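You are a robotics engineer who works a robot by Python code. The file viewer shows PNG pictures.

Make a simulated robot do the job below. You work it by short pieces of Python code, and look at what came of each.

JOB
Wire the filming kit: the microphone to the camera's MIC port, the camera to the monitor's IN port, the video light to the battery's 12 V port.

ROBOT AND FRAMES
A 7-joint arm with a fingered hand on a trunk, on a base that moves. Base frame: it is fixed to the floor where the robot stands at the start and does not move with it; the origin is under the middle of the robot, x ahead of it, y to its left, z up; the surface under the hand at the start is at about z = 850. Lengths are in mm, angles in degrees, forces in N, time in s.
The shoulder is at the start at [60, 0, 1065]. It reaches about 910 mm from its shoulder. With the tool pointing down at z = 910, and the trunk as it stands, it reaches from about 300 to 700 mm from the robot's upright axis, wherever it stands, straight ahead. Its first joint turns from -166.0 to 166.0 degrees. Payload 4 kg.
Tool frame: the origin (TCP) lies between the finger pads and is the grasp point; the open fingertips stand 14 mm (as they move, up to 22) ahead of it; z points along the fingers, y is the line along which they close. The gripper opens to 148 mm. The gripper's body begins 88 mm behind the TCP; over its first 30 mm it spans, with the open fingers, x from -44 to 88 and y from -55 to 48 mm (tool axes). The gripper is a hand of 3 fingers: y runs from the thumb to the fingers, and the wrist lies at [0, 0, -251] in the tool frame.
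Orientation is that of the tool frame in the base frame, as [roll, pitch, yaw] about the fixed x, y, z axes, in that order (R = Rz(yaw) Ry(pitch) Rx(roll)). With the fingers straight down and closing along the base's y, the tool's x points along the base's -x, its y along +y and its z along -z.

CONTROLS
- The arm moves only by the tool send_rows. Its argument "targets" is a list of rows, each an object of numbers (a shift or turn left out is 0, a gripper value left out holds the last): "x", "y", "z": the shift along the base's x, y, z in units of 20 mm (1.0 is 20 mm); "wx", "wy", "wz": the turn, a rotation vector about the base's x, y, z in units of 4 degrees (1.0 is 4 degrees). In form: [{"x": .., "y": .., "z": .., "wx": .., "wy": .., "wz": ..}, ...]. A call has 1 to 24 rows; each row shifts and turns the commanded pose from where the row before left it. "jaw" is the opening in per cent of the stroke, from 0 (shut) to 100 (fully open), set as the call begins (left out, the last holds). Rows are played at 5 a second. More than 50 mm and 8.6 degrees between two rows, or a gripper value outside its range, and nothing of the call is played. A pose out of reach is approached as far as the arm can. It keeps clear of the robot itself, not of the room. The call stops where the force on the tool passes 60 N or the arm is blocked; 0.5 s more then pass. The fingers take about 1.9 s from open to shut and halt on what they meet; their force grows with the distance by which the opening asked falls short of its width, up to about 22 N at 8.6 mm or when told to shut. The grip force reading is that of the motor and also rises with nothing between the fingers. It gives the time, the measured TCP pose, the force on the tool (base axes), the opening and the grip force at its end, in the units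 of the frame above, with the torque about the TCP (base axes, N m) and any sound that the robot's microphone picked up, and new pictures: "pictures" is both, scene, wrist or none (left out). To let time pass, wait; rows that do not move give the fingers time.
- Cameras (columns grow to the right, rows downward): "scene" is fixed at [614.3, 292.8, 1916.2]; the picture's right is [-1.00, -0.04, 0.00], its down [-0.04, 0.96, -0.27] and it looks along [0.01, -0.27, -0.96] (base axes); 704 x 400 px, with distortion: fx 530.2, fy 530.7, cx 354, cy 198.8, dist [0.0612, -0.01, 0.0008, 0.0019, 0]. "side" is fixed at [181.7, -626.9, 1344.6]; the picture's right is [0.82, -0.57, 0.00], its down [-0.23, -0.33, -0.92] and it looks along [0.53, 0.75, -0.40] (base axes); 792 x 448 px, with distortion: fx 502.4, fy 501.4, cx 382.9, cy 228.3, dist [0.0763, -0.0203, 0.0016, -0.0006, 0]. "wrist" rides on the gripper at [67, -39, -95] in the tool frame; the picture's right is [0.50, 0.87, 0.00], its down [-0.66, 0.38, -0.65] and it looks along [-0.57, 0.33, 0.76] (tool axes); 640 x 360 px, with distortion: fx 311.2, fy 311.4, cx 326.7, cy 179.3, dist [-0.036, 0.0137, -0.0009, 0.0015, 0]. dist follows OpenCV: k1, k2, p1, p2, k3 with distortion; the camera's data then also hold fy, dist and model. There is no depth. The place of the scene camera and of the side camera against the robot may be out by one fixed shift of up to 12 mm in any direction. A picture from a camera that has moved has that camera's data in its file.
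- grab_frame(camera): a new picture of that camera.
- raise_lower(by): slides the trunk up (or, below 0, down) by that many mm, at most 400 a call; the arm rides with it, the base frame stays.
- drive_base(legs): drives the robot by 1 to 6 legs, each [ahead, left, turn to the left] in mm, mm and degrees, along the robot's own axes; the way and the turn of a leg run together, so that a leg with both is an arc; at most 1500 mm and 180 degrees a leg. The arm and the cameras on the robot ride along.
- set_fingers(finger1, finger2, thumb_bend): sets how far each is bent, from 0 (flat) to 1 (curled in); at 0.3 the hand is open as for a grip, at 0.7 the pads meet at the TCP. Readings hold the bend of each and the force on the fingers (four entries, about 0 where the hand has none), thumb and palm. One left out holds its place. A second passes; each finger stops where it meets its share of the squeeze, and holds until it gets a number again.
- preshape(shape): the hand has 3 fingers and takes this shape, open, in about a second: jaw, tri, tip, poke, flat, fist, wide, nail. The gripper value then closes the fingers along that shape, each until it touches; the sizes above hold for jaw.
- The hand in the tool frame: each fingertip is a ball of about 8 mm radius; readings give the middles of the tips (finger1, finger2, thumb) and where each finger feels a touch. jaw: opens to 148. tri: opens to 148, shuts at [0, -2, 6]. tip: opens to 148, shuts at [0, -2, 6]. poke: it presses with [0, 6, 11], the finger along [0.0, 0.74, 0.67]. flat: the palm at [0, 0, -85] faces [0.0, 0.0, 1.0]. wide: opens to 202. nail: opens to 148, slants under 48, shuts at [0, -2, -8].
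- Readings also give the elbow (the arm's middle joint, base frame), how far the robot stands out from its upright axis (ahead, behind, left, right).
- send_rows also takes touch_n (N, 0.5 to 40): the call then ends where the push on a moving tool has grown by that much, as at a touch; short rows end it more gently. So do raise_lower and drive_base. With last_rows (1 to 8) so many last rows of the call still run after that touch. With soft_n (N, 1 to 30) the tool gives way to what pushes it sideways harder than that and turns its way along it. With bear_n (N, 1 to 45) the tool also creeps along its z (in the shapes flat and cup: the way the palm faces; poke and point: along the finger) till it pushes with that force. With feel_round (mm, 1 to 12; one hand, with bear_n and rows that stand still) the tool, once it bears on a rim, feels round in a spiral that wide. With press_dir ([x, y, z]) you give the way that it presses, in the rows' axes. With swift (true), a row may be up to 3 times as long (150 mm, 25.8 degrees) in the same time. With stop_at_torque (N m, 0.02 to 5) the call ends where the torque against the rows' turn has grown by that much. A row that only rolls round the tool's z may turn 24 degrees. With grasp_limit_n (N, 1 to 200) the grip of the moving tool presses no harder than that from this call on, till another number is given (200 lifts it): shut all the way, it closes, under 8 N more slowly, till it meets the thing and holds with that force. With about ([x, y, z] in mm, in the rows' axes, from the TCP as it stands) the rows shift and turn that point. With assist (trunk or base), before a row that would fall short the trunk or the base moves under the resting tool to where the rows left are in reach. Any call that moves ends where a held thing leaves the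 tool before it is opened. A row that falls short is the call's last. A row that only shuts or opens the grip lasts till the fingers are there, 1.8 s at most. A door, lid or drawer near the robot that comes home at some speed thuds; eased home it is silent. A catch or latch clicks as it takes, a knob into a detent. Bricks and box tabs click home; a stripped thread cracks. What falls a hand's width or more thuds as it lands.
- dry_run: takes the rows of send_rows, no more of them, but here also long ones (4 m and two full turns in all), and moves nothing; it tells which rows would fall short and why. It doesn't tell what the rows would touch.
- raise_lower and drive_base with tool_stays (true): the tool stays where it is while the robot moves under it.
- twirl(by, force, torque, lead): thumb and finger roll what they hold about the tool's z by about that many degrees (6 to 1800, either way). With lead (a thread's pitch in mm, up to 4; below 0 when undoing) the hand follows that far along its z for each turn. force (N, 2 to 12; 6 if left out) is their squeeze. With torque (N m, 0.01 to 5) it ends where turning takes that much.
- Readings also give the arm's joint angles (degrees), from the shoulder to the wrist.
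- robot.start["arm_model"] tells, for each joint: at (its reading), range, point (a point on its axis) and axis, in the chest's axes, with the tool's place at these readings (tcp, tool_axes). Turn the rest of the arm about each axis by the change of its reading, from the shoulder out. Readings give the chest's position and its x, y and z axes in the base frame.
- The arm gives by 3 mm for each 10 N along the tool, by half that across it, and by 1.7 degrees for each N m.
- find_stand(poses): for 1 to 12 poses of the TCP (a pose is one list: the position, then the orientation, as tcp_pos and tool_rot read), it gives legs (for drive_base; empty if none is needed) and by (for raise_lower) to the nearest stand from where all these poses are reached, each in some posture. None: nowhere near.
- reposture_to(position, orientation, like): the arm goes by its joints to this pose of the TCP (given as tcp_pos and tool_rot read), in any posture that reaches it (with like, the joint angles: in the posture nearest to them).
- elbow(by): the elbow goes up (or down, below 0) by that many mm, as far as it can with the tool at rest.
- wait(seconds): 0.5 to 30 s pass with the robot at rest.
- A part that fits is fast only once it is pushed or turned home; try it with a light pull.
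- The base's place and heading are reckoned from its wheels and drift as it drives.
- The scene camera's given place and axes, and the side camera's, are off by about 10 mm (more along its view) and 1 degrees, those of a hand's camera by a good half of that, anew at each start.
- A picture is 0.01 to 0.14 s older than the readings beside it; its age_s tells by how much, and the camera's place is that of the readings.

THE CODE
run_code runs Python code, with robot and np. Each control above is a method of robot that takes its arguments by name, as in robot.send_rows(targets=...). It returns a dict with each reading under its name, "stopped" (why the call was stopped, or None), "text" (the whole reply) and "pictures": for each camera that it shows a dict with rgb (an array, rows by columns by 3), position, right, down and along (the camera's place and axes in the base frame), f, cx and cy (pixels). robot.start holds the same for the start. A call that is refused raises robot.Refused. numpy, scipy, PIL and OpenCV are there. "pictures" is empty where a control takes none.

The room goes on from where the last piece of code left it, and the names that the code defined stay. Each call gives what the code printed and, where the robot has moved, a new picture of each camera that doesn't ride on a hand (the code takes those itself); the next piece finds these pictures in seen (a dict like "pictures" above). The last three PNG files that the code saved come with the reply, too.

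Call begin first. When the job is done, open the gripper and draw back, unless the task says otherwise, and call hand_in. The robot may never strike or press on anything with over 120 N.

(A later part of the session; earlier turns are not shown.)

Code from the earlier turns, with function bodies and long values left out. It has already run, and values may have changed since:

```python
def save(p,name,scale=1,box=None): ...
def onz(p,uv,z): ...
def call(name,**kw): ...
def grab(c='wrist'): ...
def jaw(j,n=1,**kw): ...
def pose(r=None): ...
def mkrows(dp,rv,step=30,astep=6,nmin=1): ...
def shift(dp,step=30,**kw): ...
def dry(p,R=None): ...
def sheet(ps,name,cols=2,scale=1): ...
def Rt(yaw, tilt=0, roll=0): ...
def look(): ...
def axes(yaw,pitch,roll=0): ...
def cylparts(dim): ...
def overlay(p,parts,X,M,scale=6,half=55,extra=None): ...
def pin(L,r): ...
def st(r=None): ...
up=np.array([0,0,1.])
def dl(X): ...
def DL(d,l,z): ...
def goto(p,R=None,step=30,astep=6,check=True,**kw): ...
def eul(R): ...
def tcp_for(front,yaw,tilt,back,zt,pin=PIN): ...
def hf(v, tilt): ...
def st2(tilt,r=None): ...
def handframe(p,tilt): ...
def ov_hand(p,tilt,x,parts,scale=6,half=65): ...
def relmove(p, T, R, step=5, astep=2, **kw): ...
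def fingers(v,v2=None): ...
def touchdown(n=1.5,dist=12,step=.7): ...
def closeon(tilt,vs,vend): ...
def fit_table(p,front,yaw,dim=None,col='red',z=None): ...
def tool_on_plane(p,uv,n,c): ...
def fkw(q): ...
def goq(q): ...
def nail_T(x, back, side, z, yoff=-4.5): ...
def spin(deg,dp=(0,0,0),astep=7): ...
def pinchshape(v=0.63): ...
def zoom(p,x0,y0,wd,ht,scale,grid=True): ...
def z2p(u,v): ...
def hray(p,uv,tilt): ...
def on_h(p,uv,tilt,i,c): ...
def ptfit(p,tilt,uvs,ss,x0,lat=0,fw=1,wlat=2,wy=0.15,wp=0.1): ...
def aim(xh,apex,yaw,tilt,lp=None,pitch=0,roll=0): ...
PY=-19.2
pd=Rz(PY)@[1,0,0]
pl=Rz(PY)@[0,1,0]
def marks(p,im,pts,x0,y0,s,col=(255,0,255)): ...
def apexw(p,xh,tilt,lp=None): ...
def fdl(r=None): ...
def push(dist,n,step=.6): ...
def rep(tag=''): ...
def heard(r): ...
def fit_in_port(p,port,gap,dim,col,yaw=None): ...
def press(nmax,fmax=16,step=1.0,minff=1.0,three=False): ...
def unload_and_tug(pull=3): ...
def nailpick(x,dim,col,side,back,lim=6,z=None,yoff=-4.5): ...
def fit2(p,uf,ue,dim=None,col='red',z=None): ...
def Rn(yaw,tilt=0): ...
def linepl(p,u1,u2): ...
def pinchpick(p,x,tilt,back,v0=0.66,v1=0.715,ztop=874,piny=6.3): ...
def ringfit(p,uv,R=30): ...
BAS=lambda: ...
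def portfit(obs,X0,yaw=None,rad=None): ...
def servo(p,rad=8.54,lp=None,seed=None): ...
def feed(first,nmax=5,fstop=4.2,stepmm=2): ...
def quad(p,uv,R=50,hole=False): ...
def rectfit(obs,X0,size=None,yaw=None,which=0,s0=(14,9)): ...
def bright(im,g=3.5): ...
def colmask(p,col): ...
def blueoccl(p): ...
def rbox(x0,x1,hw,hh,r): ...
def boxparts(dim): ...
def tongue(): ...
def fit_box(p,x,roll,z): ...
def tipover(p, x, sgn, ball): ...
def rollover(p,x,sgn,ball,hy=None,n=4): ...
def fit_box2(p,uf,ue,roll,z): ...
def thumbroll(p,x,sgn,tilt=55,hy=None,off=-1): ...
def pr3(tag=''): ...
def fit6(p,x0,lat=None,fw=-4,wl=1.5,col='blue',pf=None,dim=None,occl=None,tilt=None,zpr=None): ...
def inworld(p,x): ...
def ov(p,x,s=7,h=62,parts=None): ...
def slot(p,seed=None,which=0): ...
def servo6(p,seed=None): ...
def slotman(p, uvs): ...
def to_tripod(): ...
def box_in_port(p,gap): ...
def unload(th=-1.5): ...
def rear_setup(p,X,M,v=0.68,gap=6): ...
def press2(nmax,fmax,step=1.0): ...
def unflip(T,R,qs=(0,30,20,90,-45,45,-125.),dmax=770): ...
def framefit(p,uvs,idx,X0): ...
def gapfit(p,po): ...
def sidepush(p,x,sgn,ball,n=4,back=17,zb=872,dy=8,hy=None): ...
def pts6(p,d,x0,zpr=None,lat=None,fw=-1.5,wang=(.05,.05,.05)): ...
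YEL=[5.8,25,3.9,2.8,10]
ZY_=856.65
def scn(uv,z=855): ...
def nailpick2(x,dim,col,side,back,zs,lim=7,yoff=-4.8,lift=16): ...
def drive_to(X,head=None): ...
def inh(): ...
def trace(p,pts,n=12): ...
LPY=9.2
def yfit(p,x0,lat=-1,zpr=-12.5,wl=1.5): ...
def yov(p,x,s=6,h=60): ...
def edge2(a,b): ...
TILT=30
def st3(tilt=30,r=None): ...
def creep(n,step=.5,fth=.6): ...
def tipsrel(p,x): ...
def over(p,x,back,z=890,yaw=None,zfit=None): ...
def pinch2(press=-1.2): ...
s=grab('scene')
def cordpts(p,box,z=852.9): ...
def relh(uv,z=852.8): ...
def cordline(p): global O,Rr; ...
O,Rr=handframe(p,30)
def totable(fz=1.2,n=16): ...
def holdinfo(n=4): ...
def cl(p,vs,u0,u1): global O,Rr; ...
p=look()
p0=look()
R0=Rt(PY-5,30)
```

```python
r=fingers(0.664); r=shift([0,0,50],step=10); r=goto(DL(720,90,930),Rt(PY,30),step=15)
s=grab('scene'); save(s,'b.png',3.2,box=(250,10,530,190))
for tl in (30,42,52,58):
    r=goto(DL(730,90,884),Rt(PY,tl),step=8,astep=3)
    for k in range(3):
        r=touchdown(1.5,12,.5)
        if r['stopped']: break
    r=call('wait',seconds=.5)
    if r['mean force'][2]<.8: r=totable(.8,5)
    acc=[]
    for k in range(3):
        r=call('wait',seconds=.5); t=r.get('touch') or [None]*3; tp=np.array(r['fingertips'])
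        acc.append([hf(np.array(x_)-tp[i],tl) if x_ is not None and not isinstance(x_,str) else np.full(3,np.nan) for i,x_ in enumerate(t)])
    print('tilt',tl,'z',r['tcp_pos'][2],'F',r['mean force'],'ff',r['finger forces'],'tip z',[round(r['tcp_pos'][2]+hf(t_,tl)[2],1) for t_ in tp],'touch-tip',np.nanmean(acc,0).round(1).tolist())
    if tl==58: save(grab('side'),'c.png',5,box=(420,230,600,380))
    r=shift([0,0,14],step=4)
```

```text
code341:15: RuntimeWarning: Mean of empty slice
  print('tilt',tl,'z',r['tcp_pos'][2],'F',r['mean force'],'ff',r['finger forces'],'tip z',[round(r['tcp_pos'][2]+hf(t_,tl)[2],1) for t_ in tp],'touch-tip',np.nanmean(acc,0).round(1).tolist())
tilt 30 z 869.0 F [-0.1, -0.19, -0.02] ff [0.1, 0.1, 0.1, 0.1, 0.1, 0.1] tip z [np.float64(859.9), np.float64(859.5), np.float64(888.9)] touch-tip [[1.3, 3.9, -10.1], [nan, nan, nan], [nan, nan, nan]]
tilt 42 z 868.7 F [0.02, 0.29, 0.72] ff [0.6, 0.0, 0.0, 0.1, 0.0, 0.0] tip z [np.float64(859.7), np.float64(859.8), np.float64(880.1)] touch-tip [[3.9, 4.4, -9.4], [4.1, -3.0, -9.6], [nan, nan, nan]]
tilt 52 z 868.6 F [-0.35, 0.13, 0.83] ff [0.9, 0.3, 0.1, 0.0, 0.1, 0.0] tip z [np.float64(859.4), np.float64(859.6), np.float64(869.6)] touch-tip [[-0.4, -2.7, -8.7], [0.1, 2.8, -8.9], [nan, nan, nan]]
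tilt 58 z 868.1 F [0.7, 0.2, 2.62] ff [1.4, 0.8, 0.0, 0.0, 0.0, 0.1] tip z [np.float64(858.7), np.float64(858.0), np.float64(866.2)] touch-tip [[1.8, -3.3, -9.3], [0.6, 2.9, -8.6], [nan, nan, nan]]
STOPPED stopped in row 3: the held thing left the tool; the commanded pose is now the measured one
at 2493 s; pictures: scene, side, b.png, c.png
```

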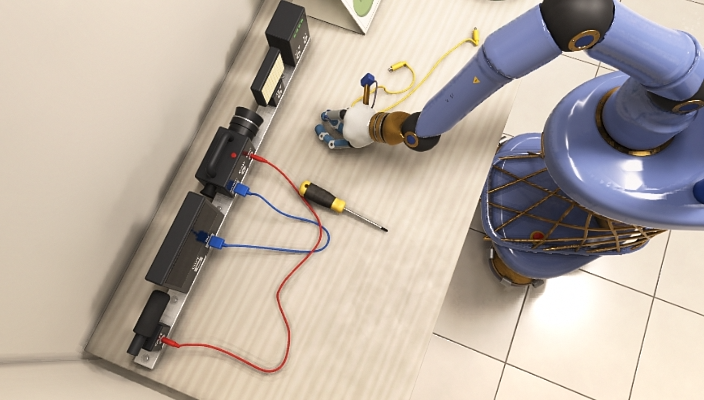

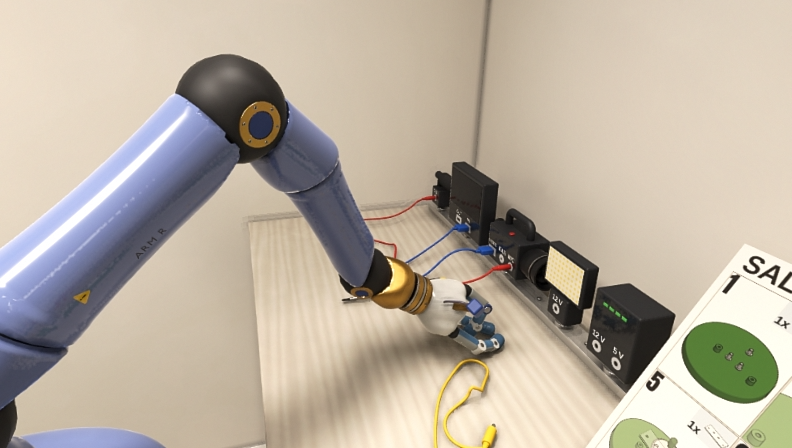

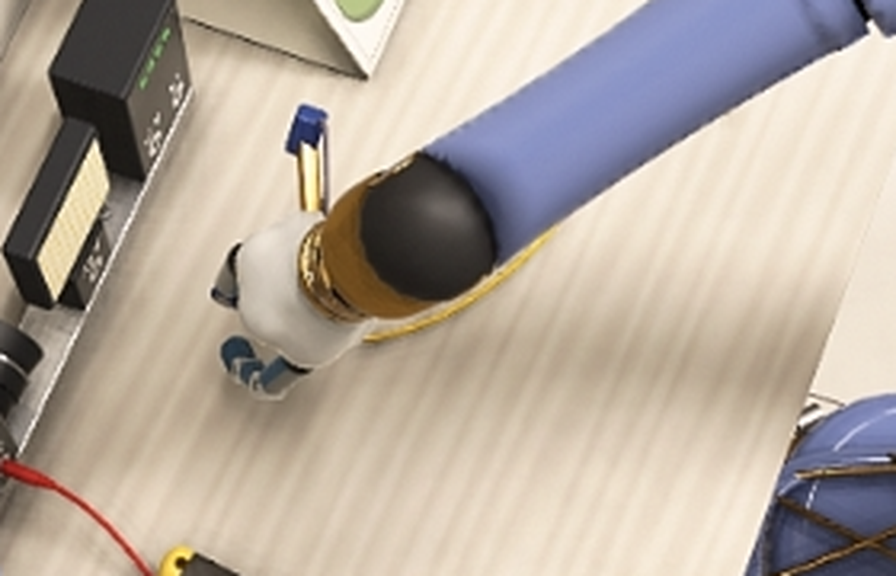

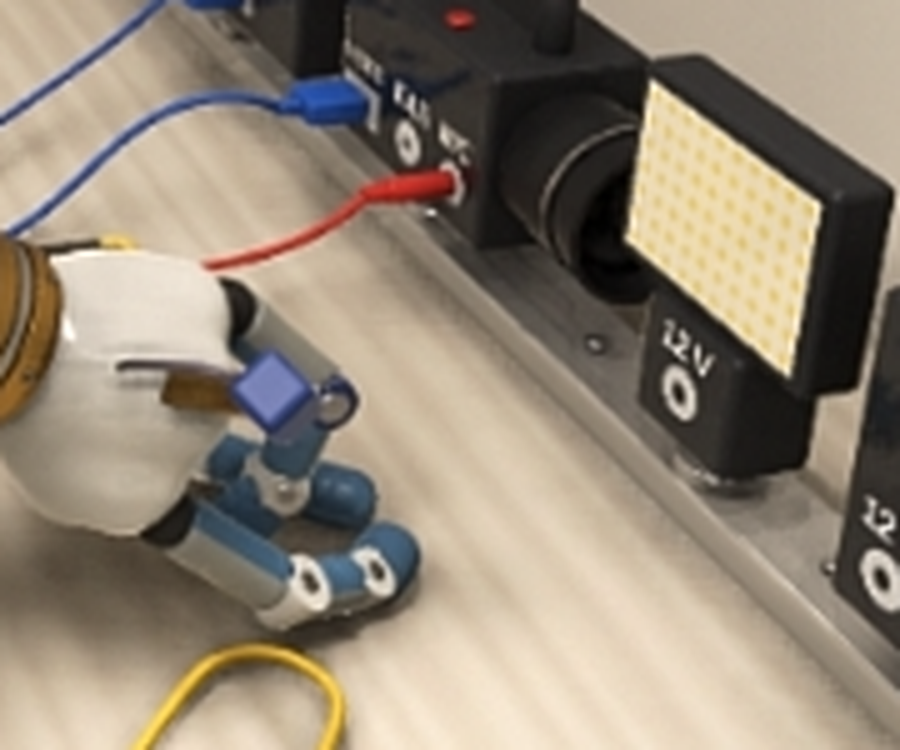

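```python
r=shift([0,0,60],step=15); r=goto(DL(660,0,965),Rt(PY,20),step=15,astep=5)
r=goto(DL(645,-90,960),Rt(PY-90,0),step=15,astep=6); print(r['joint angles'])
def tonail(j=18):
    r=call('send_rows',targets=[{}],grasp_limit_n=200); r=call('set_fingers',thumb_bend=0.6); r=call('wait',seconds=2)
    r=call('preshape',shape='nail'); r=jaw(j,3); r=call('wait',seconds=1); print(r['fingertips'],r['width'])
tonail(); p=look(); save(p,'a.png',1.6)
```

```text
[25.5, 33.9, 18.0, 82.0, -10.6, 66.0, -76.0]
[[18.8, 10.6, -8.1], [-18.9, 11.1, -7.7], [0.9, -22.5, -7.6]] 26.9
at 2509 s; pictures: scene, side, a.png
```

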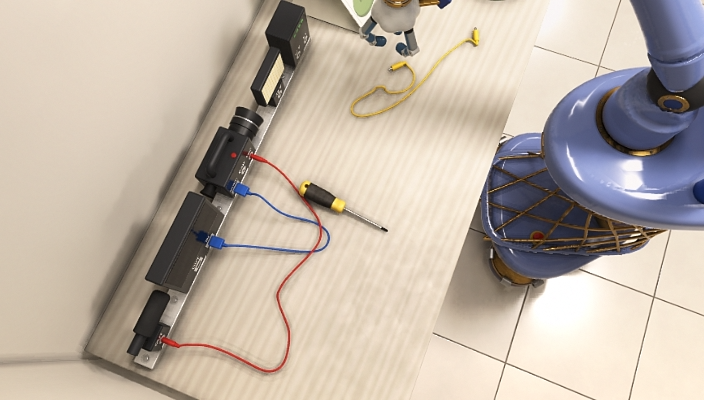

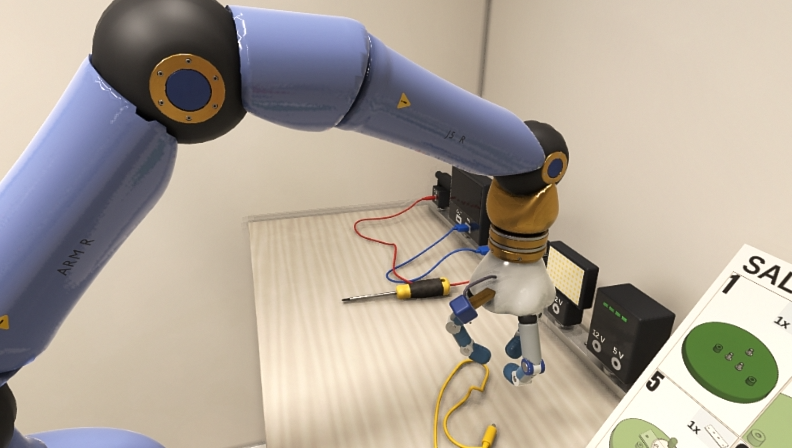

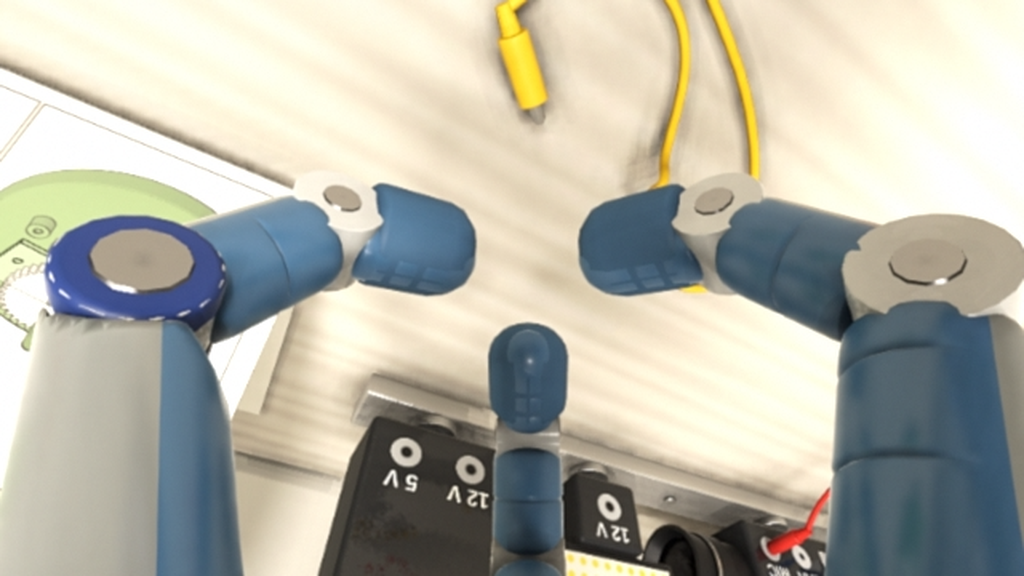

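```python
F_=onz(p,(533/1.6,100/1.6),ZY_); B_=onz(p,(505/1.6,8/1.6),ZY_); d_=F_-B_; yw=np.degrees(np.arctan2(d_[1],d_[0]))
x=fit_table(p,F_,yw,YEL,'yellow',ZY_); print(x,dl(x[:3]))
r=jaw(15,3)
nailpick2(x,YEL,'yellow',-1,11.5,850.85,yoff=-4.3)
```

```text
[ 572.8 -302.   856.7   27.9   -0.2] [640.8 -93.4 856.7]
plug [ 573.9 -303.4  856.7   27.8   -0.1]
t 2518.6 tcp [561.5, -304.0, 850.0] F [0.7, -0.3, 2.1] T [-0.01, 0.03, 0.01] ff [0.0, 0.2, 0.0, 0.0, 0.0, 0.1] tips [[15.6, 8.9, -8.9], [-17.0, 10.0, -7.8]] bend [0.7, 0.69, 0.57] stopped in row 14: the force on the tool changed by as much as was asked; the commanded pose now lies on the row's line, as far along as the tool got
t 2520.9 tcp [561.1, -303.6, 850.4] F [0.01, -0.54, 2.22] T [-0.01, -0.01, -0.02] ff [4.2, 2.9, 0.0, 0.1, 8.7, 0.0] tips [[8.8, 7.0, -10.3], [-8.1, 7.0, -10.3]] bend [0.74, 0.74, 0.59] 
   > touch: [[8.4, 2.2, -9.2], [-7.8, 1.5, -10.7], [-0.2, -11.6, -6.9]]
t 2522.8 tcp [561.4, -303.5, 864.1] F [-0.01, -0.03, 0.2] T [0.0, -0.05, -0.02] ff [3.7, 2.8, 0.1, 0.0, 6.4, 0.0] tips [[8.8, 7.0, -10.3], [-8.6, 7.4, -11.5]] bend [0.74, 0.74, 0.59] 
   > touch: [[7.8, 1.8, -9.1], [-8.4, 1.8, -10.9], [0.2, -9.5, -8.2]]
[[8.8, 7.0, -10.3], [-8.6, 7.4, -11.5], [1.1, -16.2, -7.4]] 12.8 6.9
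crop origin 218 62 scale 3
at 2523 s; pictures: scene, side, a.png
```

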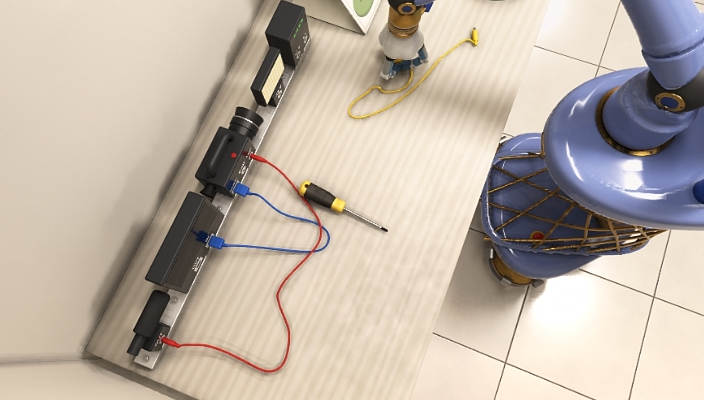

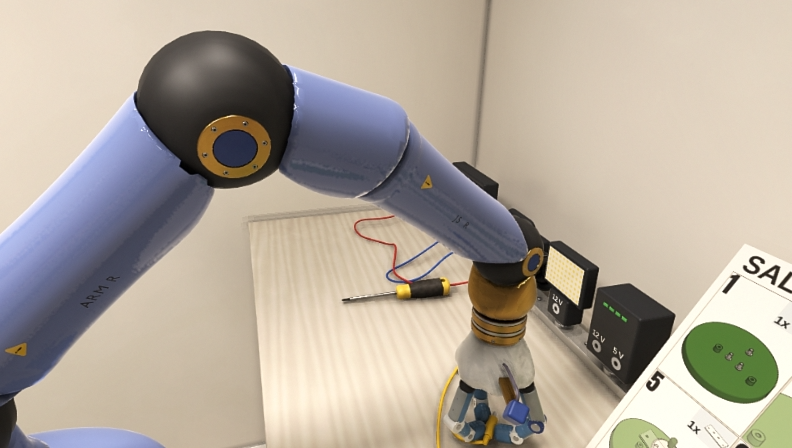

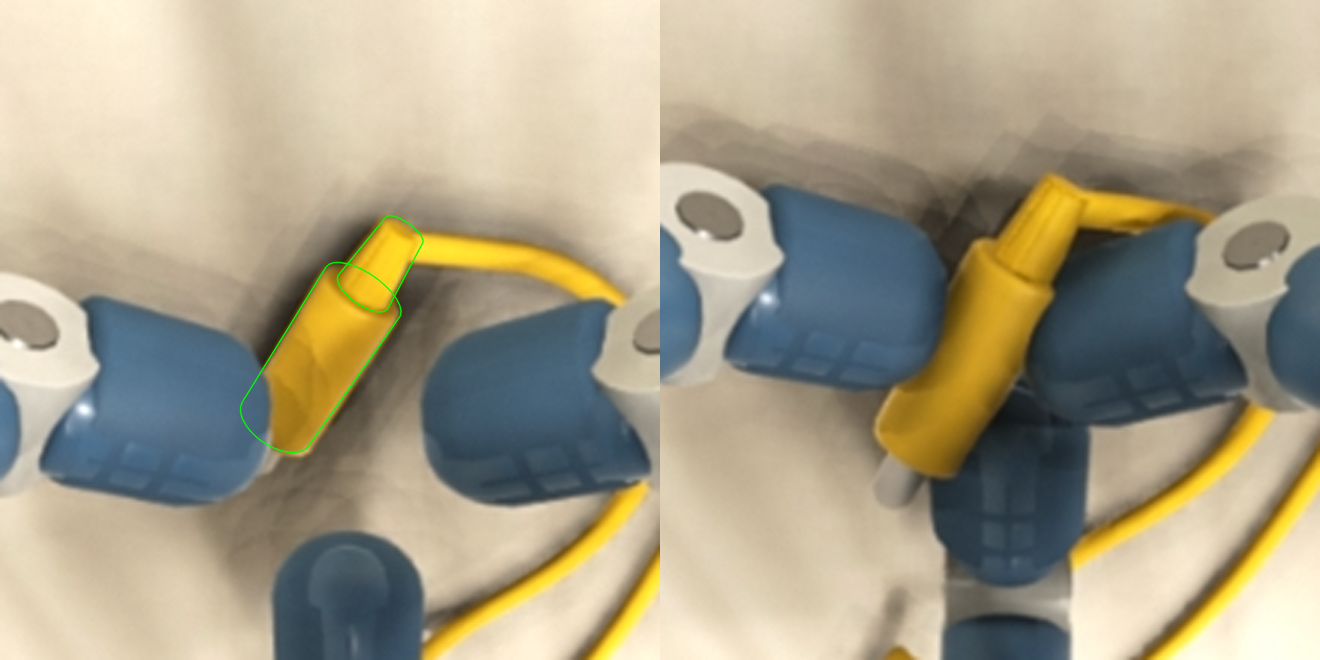

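```python
r=shift([0,0,10],step=4)
Rn=Rt(PY-90,0)
r=goto(DL(690,-55,875),Rt(PY-70,0),step=5,astep=3); st()
for d in (750,740,730,720):
    t=dry(DL(d,-22,862),Rn); print(d,t[:150])
    if t.startswith('every'): break
r=goto(DL(d,-22,866),Rn,step=5,astep=3); st()
r=call('wait',seconds=.5); p=look(); save(p,'a.png',1.5)
s=grab('scene'); save(s,'b.png',3.2,box=(250,10,530,190))
```

```text
t 2527.1 tcp [630.3, -282.0, 875.2] F [-0.7, -0.5, 0.5] T [0.0, 0.0, 0.0] ff [3.7, 3.1, 0.1, 0.0, 6.7, 0.0] tips [[8.8, 7.0, -10.3], [-8.6, 7.4, -11.5]] bend [0.73, 0.74, 0.59] 
   > touch: [[9.5, 1.0, -8.4], [-7.6, 2.0, -10.8], [0.2, -10.5, -7.5]]
750 every row is in reach
fingertips at the last pose, as now bent (base frame): [[694.0, -262.0, 872.0], [710.0, -267.0, 873.0], [695.0, -286.0, 870.0]]
t 2530.6 tcp [698.4, -272.1, 865.9] F [0.2, 1.2, -0.1] T [-0.01, 0.01, -0.03] ff [2.8, 2.0, 0.0, 0.0, 5.2, 0.1] tips [[9.7, 7.1, -10.2], [-7.6, 7.3, -9.8]] bend [0.73, 0.74, 0.59] 
   > touch: [[9.1, 0.2, -7.5], [-8.8, 2.1, -9.7], [-0.3, -10.0, -7.8]]
at 2531 s; pictures: scene, side, a.png, b.png
```

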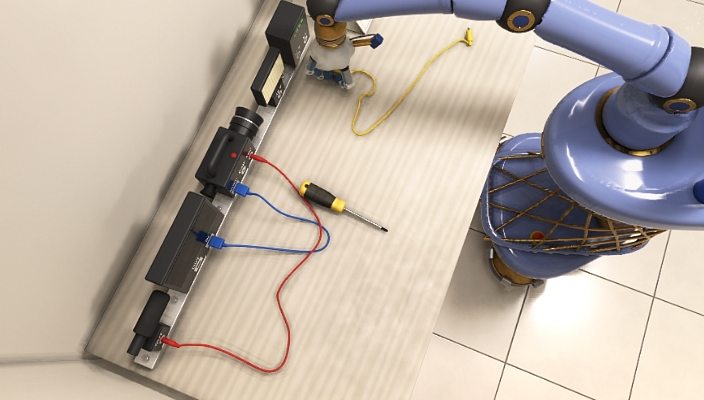

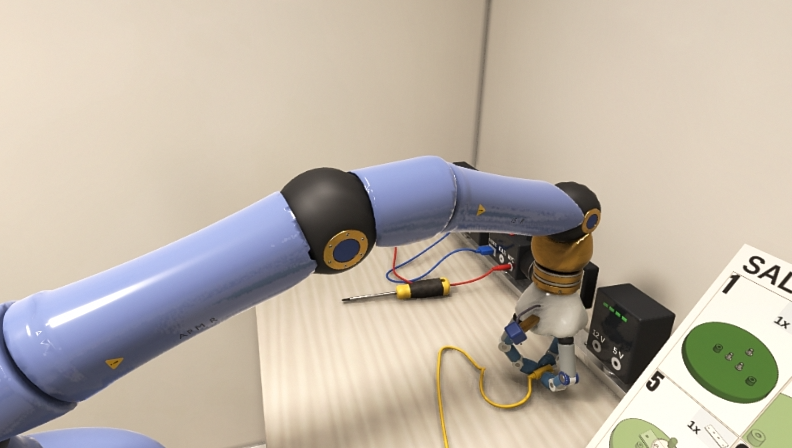

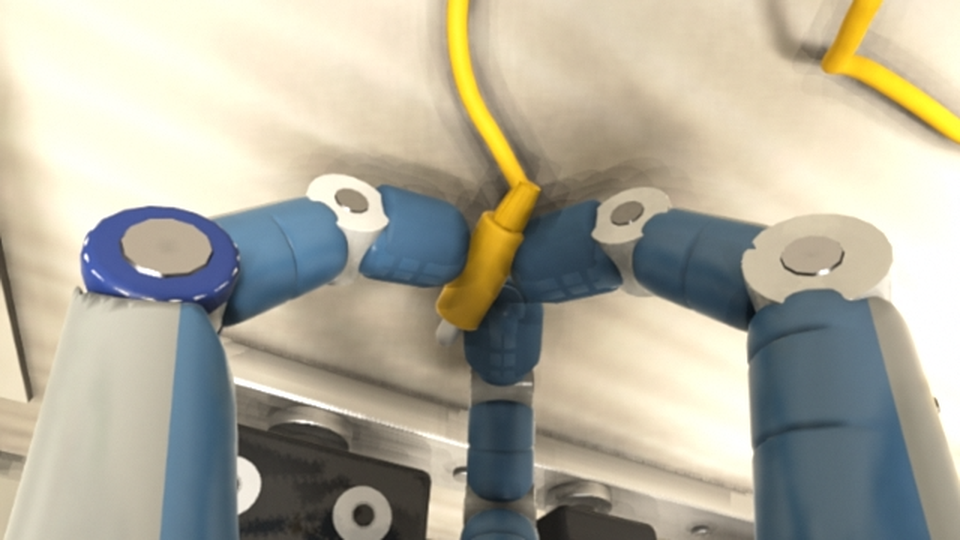

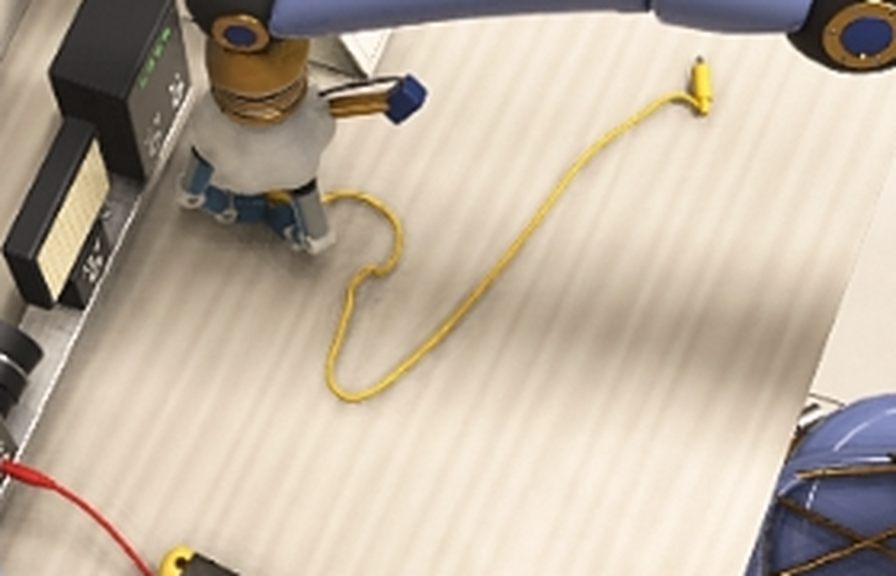

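```python
r=touchdown(1.5,16,.8); 
if not r['stopped']: r=touchdown(1.5,5,.6)
st()
r=jaw(13,6); r=call('wait',seconds=.5); r=shift([0,0,22],step=5); r=shift(-60*pd+60*up,step=15); r=call('wait',seconds=.5)
p=look(); save(p,'a.png',1.5)
r=pinchshape(0.63); r=call('send_rows',targets=[{}],grasp_limit_n=14)
r=goto(DL(690,-15,945),Rt(PY-40,15),step=15,astep=6); r=goto(DL(700,-15,925),Rt(PY,30),step=15,astep=6); r=call('wait',seconds=.5)
p=look(); save(p,'b.png',1.6)
```

```text
t 2536.7 tcp [699.9, -270.4, 849.9] F [-0.3, -0.6, 2.3] T [0.02, 0.04, -0.02] ff [3.1, 2.3, 0.0, 0.1, 5.1, 0.0] tips [[9.2, 7.8, -9.9], [-7.6, 7.3, -9.8]] bend [0.73, 0.74, 0.59] stopped in row 3: the force on the tool changed by as much as was asked; the commanded pose now lies on the row's line, as far along as the tool got
   > touch: [[9.8, 2.4, -8.5], [-8.0, 1.8, -10.1], [-0.5, -9.9, -8.6]]
at 2554 s; pictures: scene, side, a.png, b.png
```

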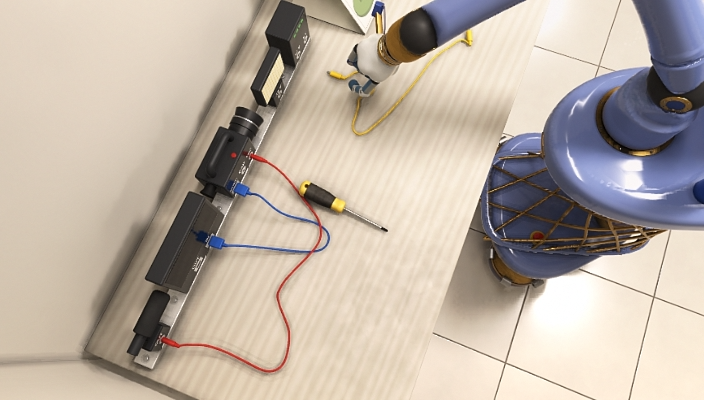

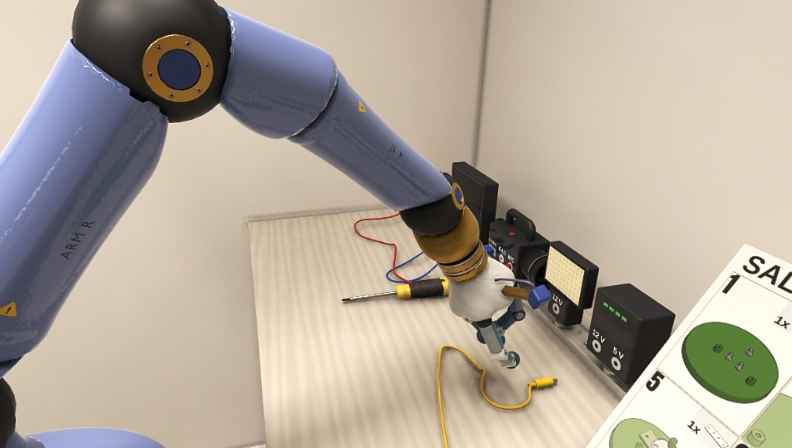

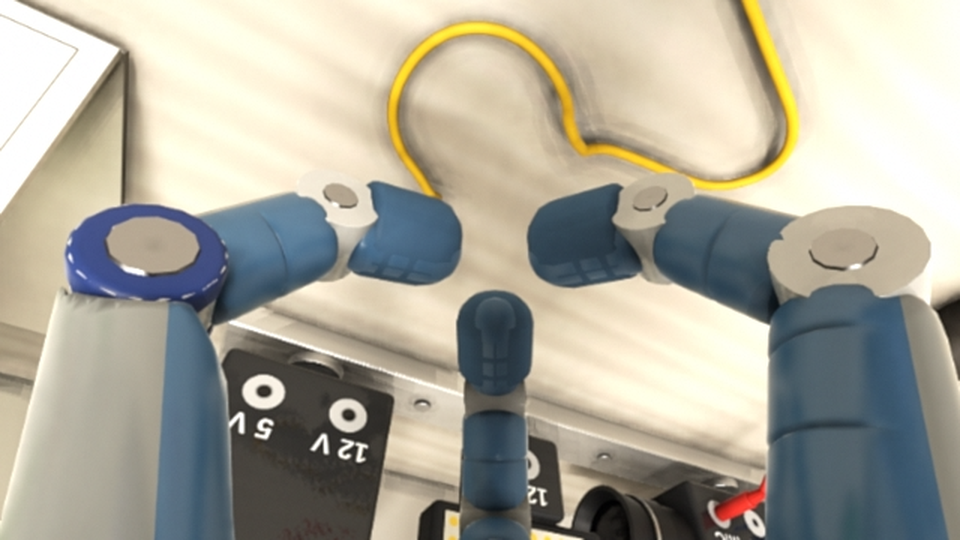

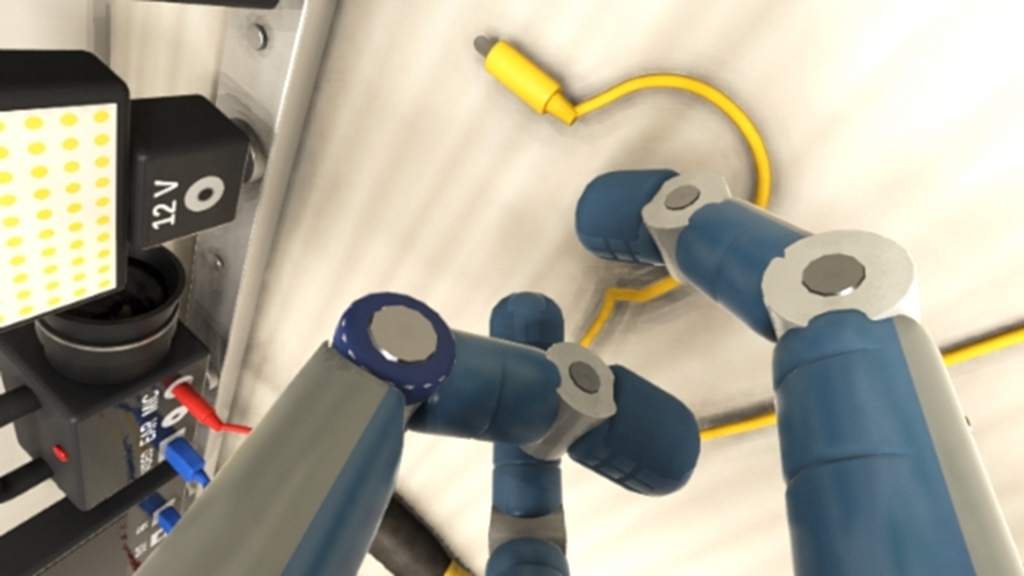

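```python
def over(p,x,back,z=890,yaw=None,tilt=30):
    yaw=x[3] if yaw is None else yaw
    G=np.array(x[:3])-back*axes(x[3],0)[:,0]
    T,R=tcp_for(G,yaw,tilt,0,z,np.array([0,7.0,5.7])); r=relmove(p,T,R,step=6,astep=3); r=call('wait',seconds=.5)
    p=look(); x=fit_table(p,x,x[3],YEL,'yellow',ZY_); print('plug',x,dl(x[:3]),'tips',tipsrel(p,x)[0].round(1).tolist())
    return p,x
F_=onz(p,(494/1.6,55/1.6),ZY_); B_=onz(p,(573/1.6,115/1.6),ZY_); d_=F_-B_; yw=np.degrees(np.arctan2(d_[1],d_[0]))
x=fit_table(p,F_,yw,YEL,'yellow',ZY_); print(x,dl(x[:3]))
p,x=over(p,x,20,895,tilt=35); p,x=over(p,x,20,879,tilt=35)
save(overlay(p,cylparts(YEL)+pin(LPY,2.75),x[:3],axes(*x[3:5]),3,150),'a.png')
```

```text
[ 710.2 -283.2  856.7  -17.3    0.3] [764.  -29.9 856.7]
plug [ 711.5 -283.1  856.7  -17.4   -0.4] [765.2 -29.3 856.7] tips [[-24.3, -17.8, 29.4], [-22.6, 19.1, 30.6]]
plug [ 710.6 -284.   856.8  -16.8   -1.2] [764.6 -30.5 856.8] tips [[-23.9, -18.0, 11.8], [-22.2, 18.9, 12.8]]
at 2558 s; pictures: scene, side, a.png
```

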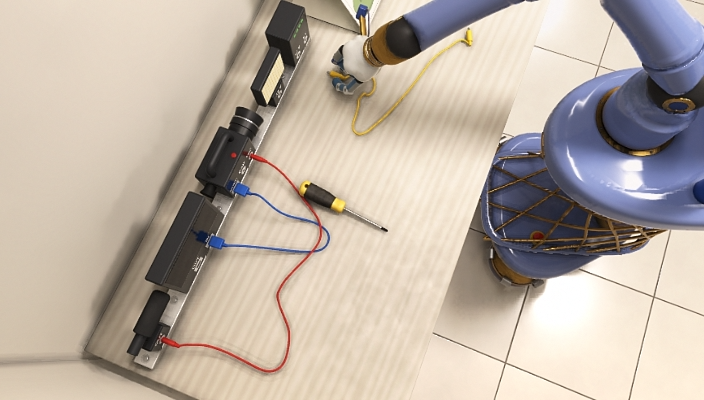

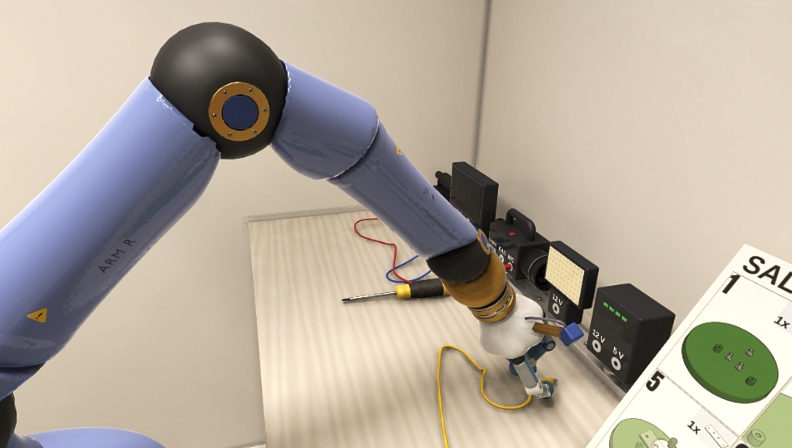

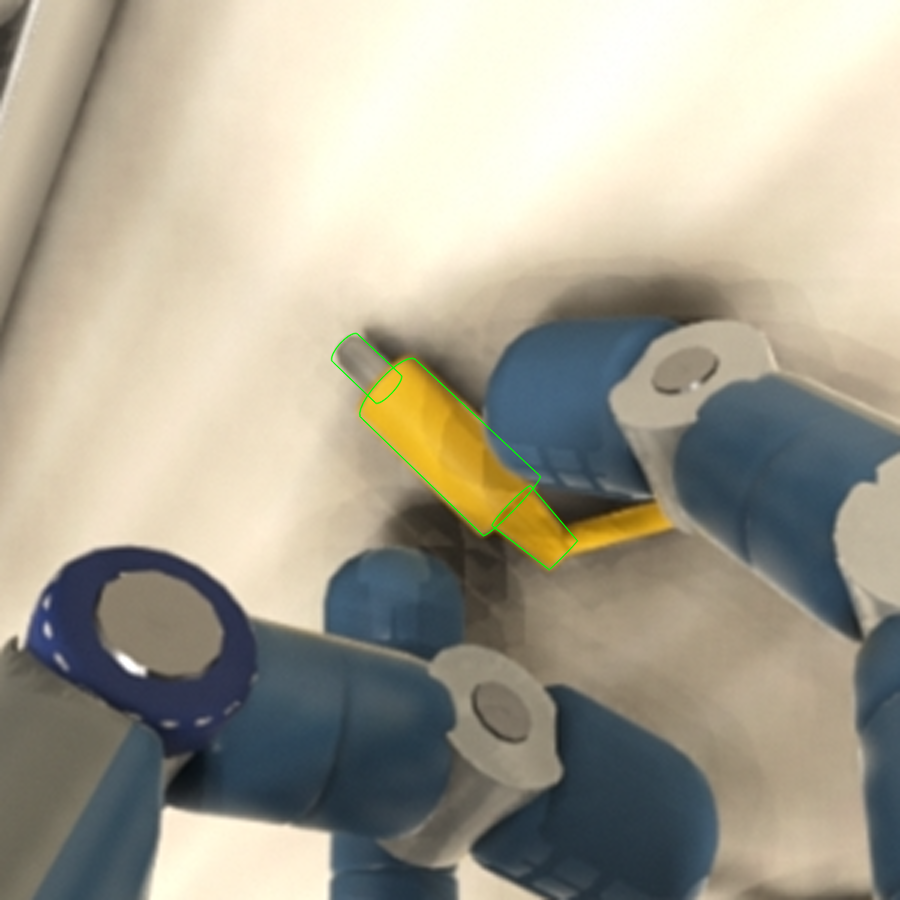

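```python
r=shift([0,0,-5],step=2); r=fingers(0.664); r=totable(1.2)
r=fingers(0.695); st3(35)
for dz in (1,1,2): r=shift([0,0,dz],step=1.5)
tp,tt=holdinfo()
p=look(); lat=tp[:,1].mean()
xh=yfit(p,np.array([17,lat,-14,0,-5,0.]),lat=lat,zpr=-12.5); print(xh, dl(apexw(p,xh,TILT,LPY)))
ims=[yov(p,xh,3,110)]
r=shift(45*pd+25*pl,step=2.5); r=call('wait',seconds=.5); st3(35); p=look()
xh=yfit(p,xh,lat=lat,zpr=-12.5); print(xh, dl(apexw(p,xh,TILT,LPY)))
ims.append(yov(p,xh,3,110)); sheet(ims,'a.png')
```

```text
z 868.6 F [-0.09, 0.26, 2.74] ff [2.7, 1.9] sep 26.6 tips [ -4.3 -13.2  -8.4] [-3.7 13.4 -8.7] touch-tip [  2.5   4.6 -10. ] [ 2.6 -5.3 -9.8] -  
z 868.5 F [-0.42, 0.34, 3.75] ff [7.2, 7.3] sep 22.4 tips [  0.6 -11.3  -9.8] [ 0.8 11.1 -9.9] touch-tip [-0.2  5.4 -2. ] [-0.7 -5.1 -2.7] -  
tips [[-3.7, -11.2, -11.0], [-2.0, 10.0, -10.7]] touch [[-2.9, -6.0, -12.8], [-3.5, 5.1, -12.3]] diff [[0.8, 5.2, -1.8], [-1.5, -4.9, -1.5]] gap 11.1 ff [5.5, 5.3]
[ 17.2  -4.4 -16.4  -4.5  -9.7   0. ] [774.7 -33.8 855.9]
z 871.1 F [-0.35, -0.08, 0.3] ff [6.1, 5.3] sep 21.3 tips [ -2.7 -11.2 -11.3] [ -1.1  10.  -10.9] touch-tip [ 1.1  5.3 -3. ] [-1.3 -5.3 -1.9] -  
[ 17.3  -4.6 -15.8  -5.   -7.5   0. ] [817.7 -10.9 856.6]
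at 2582 s; pictures: scene, side, a.png
```

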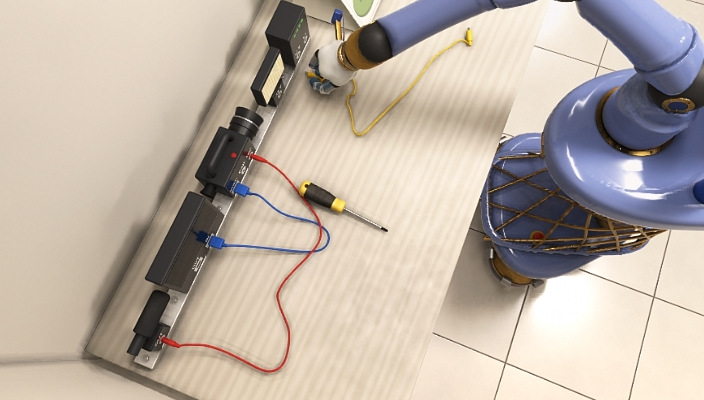

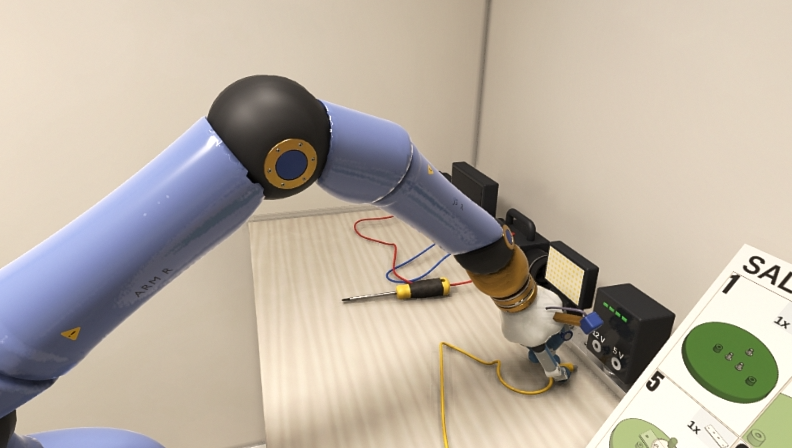

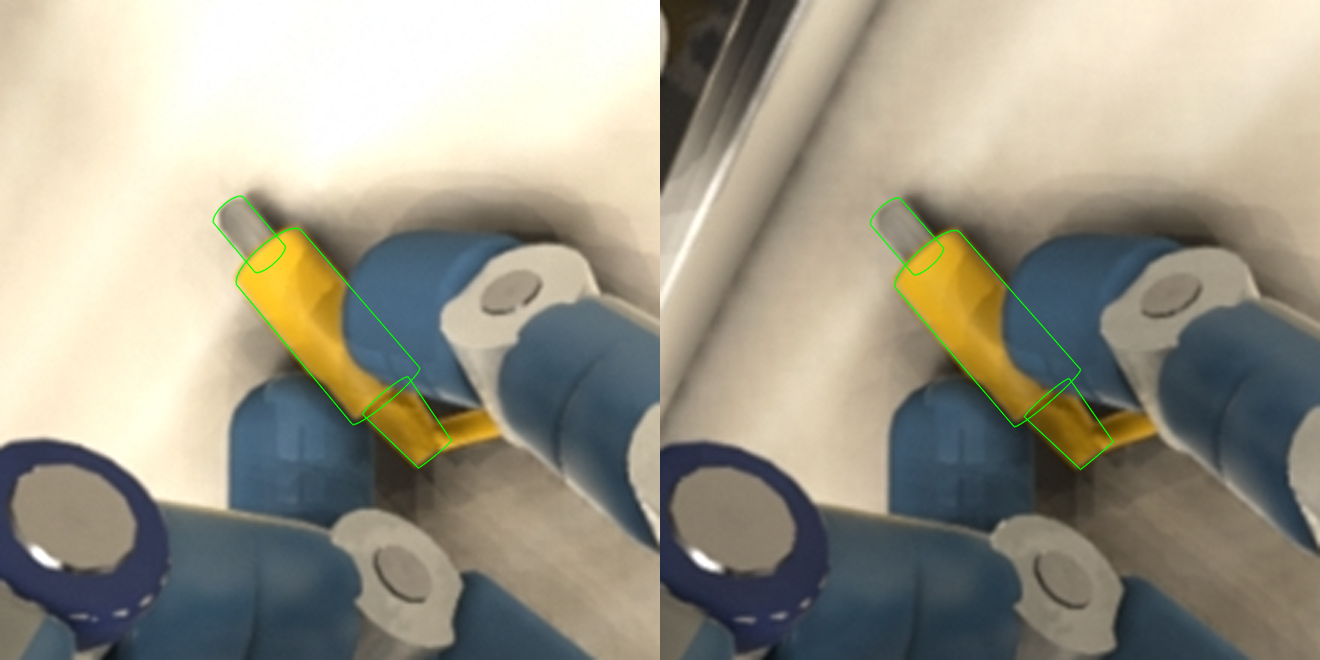

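```python
xh=np.array([17.3,-4.0,-15.6,-5,-6.5,0])
r=shift([0,0,6],step=2); p=look()
T,R=aim(xh,DL(826,0,874),PY,TILT,lp=LPY,pitch=20); print(dl(T), np.degrees(np.arccos(-R[2,2])))
print(dry(T,R)[:80])
r=relmove(p,T,R,step=2,astep=1.5); r=call('wait',seconds=.5); st3(56); p=look()
x_=yfit(p,xh,lat=lat,zpr=-12.5); print(x_, dl(apexw(p,xh,TILT,LPY)),inworld(p,xh)[2])
ex=[DL(836.5,l,866) for l in (-20,-10,0,10,20)]+[DL(836.5,l,850.85) for l in (-20,0,20)]
save(overlay(p,cylparts(YEL)+pin(LPY,2.75),*inworld(p,xh)[:2],4,120,extra=ex),'a.png')
```

```text
[794.6   2.3 877. ] 56.44164889606671
every row is in reach
fingertips at the last pose, as now bent (base frame): [[7
z 877.3 F [0.1, 0.25, -0.37] ff [3.6, 3.5] sep 21.3 tips [  0.6 -13.5 -13.8] [ 2.1  7.2 -8.8] touch-tip [ 1.2  5.7 -0.8] [-0.3 -4.3 -3.8] -  
[ 15.5  -7.  -16.7  -5.9  -9.6   0. ] [825.3   0.9 875.8] [-19.7  20.   -0.1]
at 2587 s; pictures: scene, side, a.png
```

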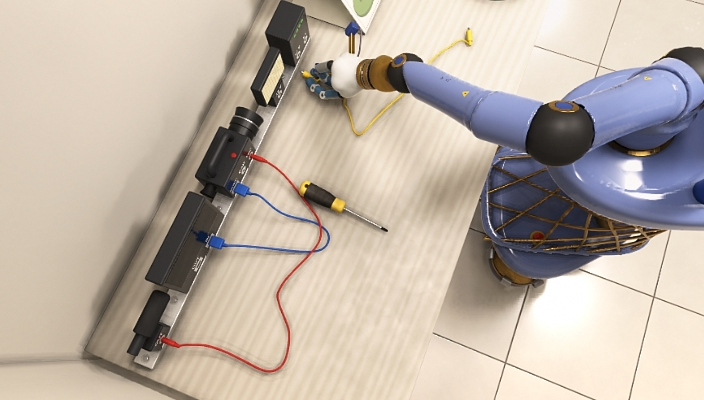

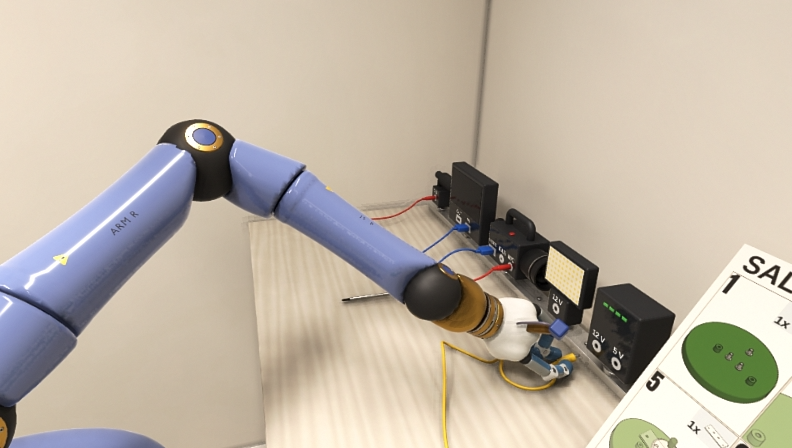

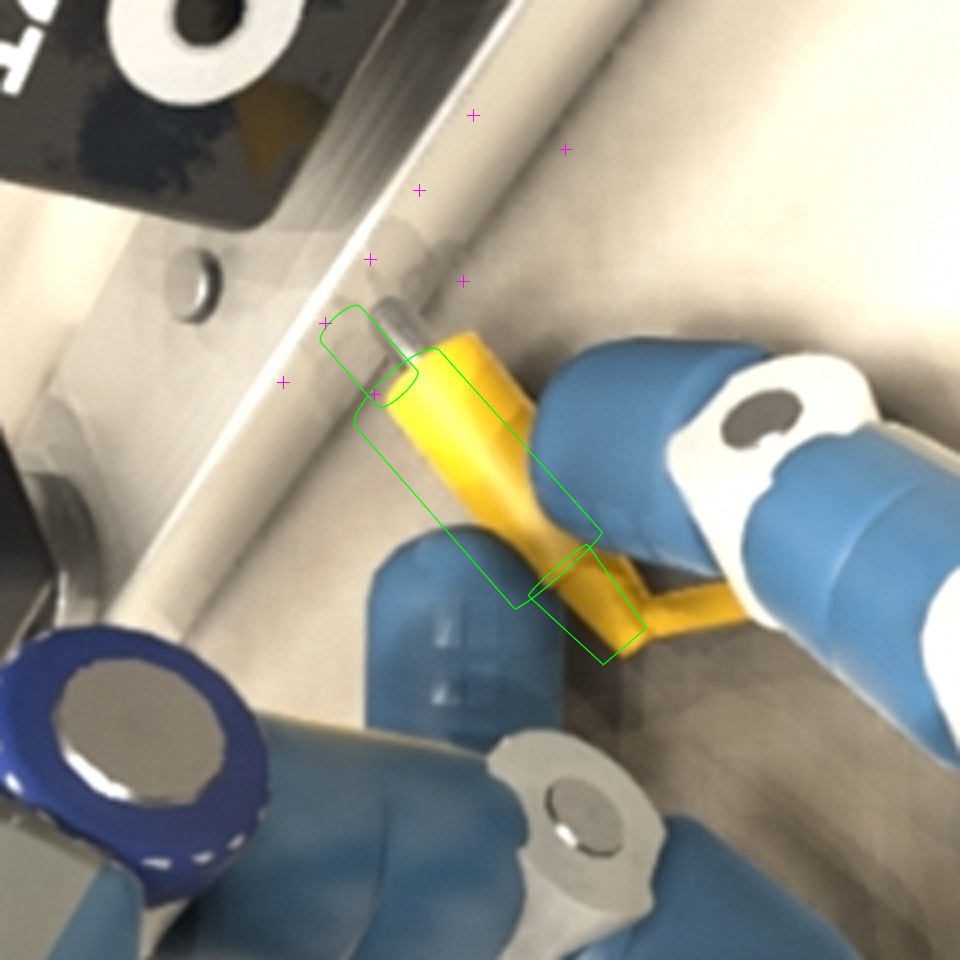

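```python
xh=x_.copy(); A=apexw(p,xh,TILT,LPY); print(dl(A))
r=shift((845.5-dl(A)[0])*pd,step=2,touch_n=2); r=call('wait',seconds=.5); st3(56)
ims=[zoom(grab(),265,60,150,150,3,False)]
for i in range(14):
    r=call('send_rows',targets=mkrows([0,0,-.8],[0,0,0],.8)+[{}]*3); st3(56)
    if i%2==1: ims.append(zoom(grab(),265,60,150,150,3,False))
    if r['mean force'][2]>2.0 or r['stopped']: break
ims.append(zoom(grab(),265,60,150,150,3,False)); sheet(ims,'a.png',3)
```

```text
[824.6  -2.4 873.7]
STOPPED stopped in row 11: the force on the tool changed by as much as was asked; the commanded pose now lies on the row's line, as far along as the tool got
z 877.9 F [-1.36, 0.58, 0.03] ff [4.1, 3.9] sep 21.4 tips [  0.6 -13.5 -13.8] [ 1.1  7.4 -9.3] touch-tip [ 0.8  5.7 -1.6] [ 0.3 -5.3 -3.9] -  
z 877.2 F [-0.86, 0.01, 0.2] ff [3.9, 3.7] sep 21.4 tips [  0.6 -13.5 -13.8] [ 1.1  7.4 -9.3] touch-tip [ 1.   5.4 -1.4] [ 0.3 -5.  -4.7] -  
z 877.2 F [-0.71, 0.28, -0.03] ff [3.8, 3.7] sep 21.4 tips [  0.6 -13.5 -13.8] [ 1.1  7.4 -9.3] touch-tip [ 1.6  5.2 -0.6] [ 0.4 -5.7 -4.1] -  
z 874.6 F [-0.76, 0.31, 0.37] ff [4.0, 3.8] sep 20.5 tips [  0.6 -13.5 -13.8] [ 1.4  6.4 -8.9] touch-tip [ 2.   5.4 -1.3] [ 0.1 -4.9 -4.3] -  
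z 874.3 F [-0.59, 0.2, 1.54] ff [4.3, 4.3] sep 20.7 tips [  1.3 -14.  -12.6] [ 1.4  6.4 -8.9] touch-tip [ 2.3  5.7 -0.6] [ 1.9 -3.9 -3.4] -  
z 873.8 F [-1.53, 0.54, 2.21] ff [5.1, 4.8] sep 20.4 tips [  1.3 -14.  -12.6] [ 1.1  5.9 -8.2] touch-tip [ 1.6  4.8 -1.2] [ 1.8 -3.8 -4.6] -
at 2595 s; pictures: scene, side, a.png
```

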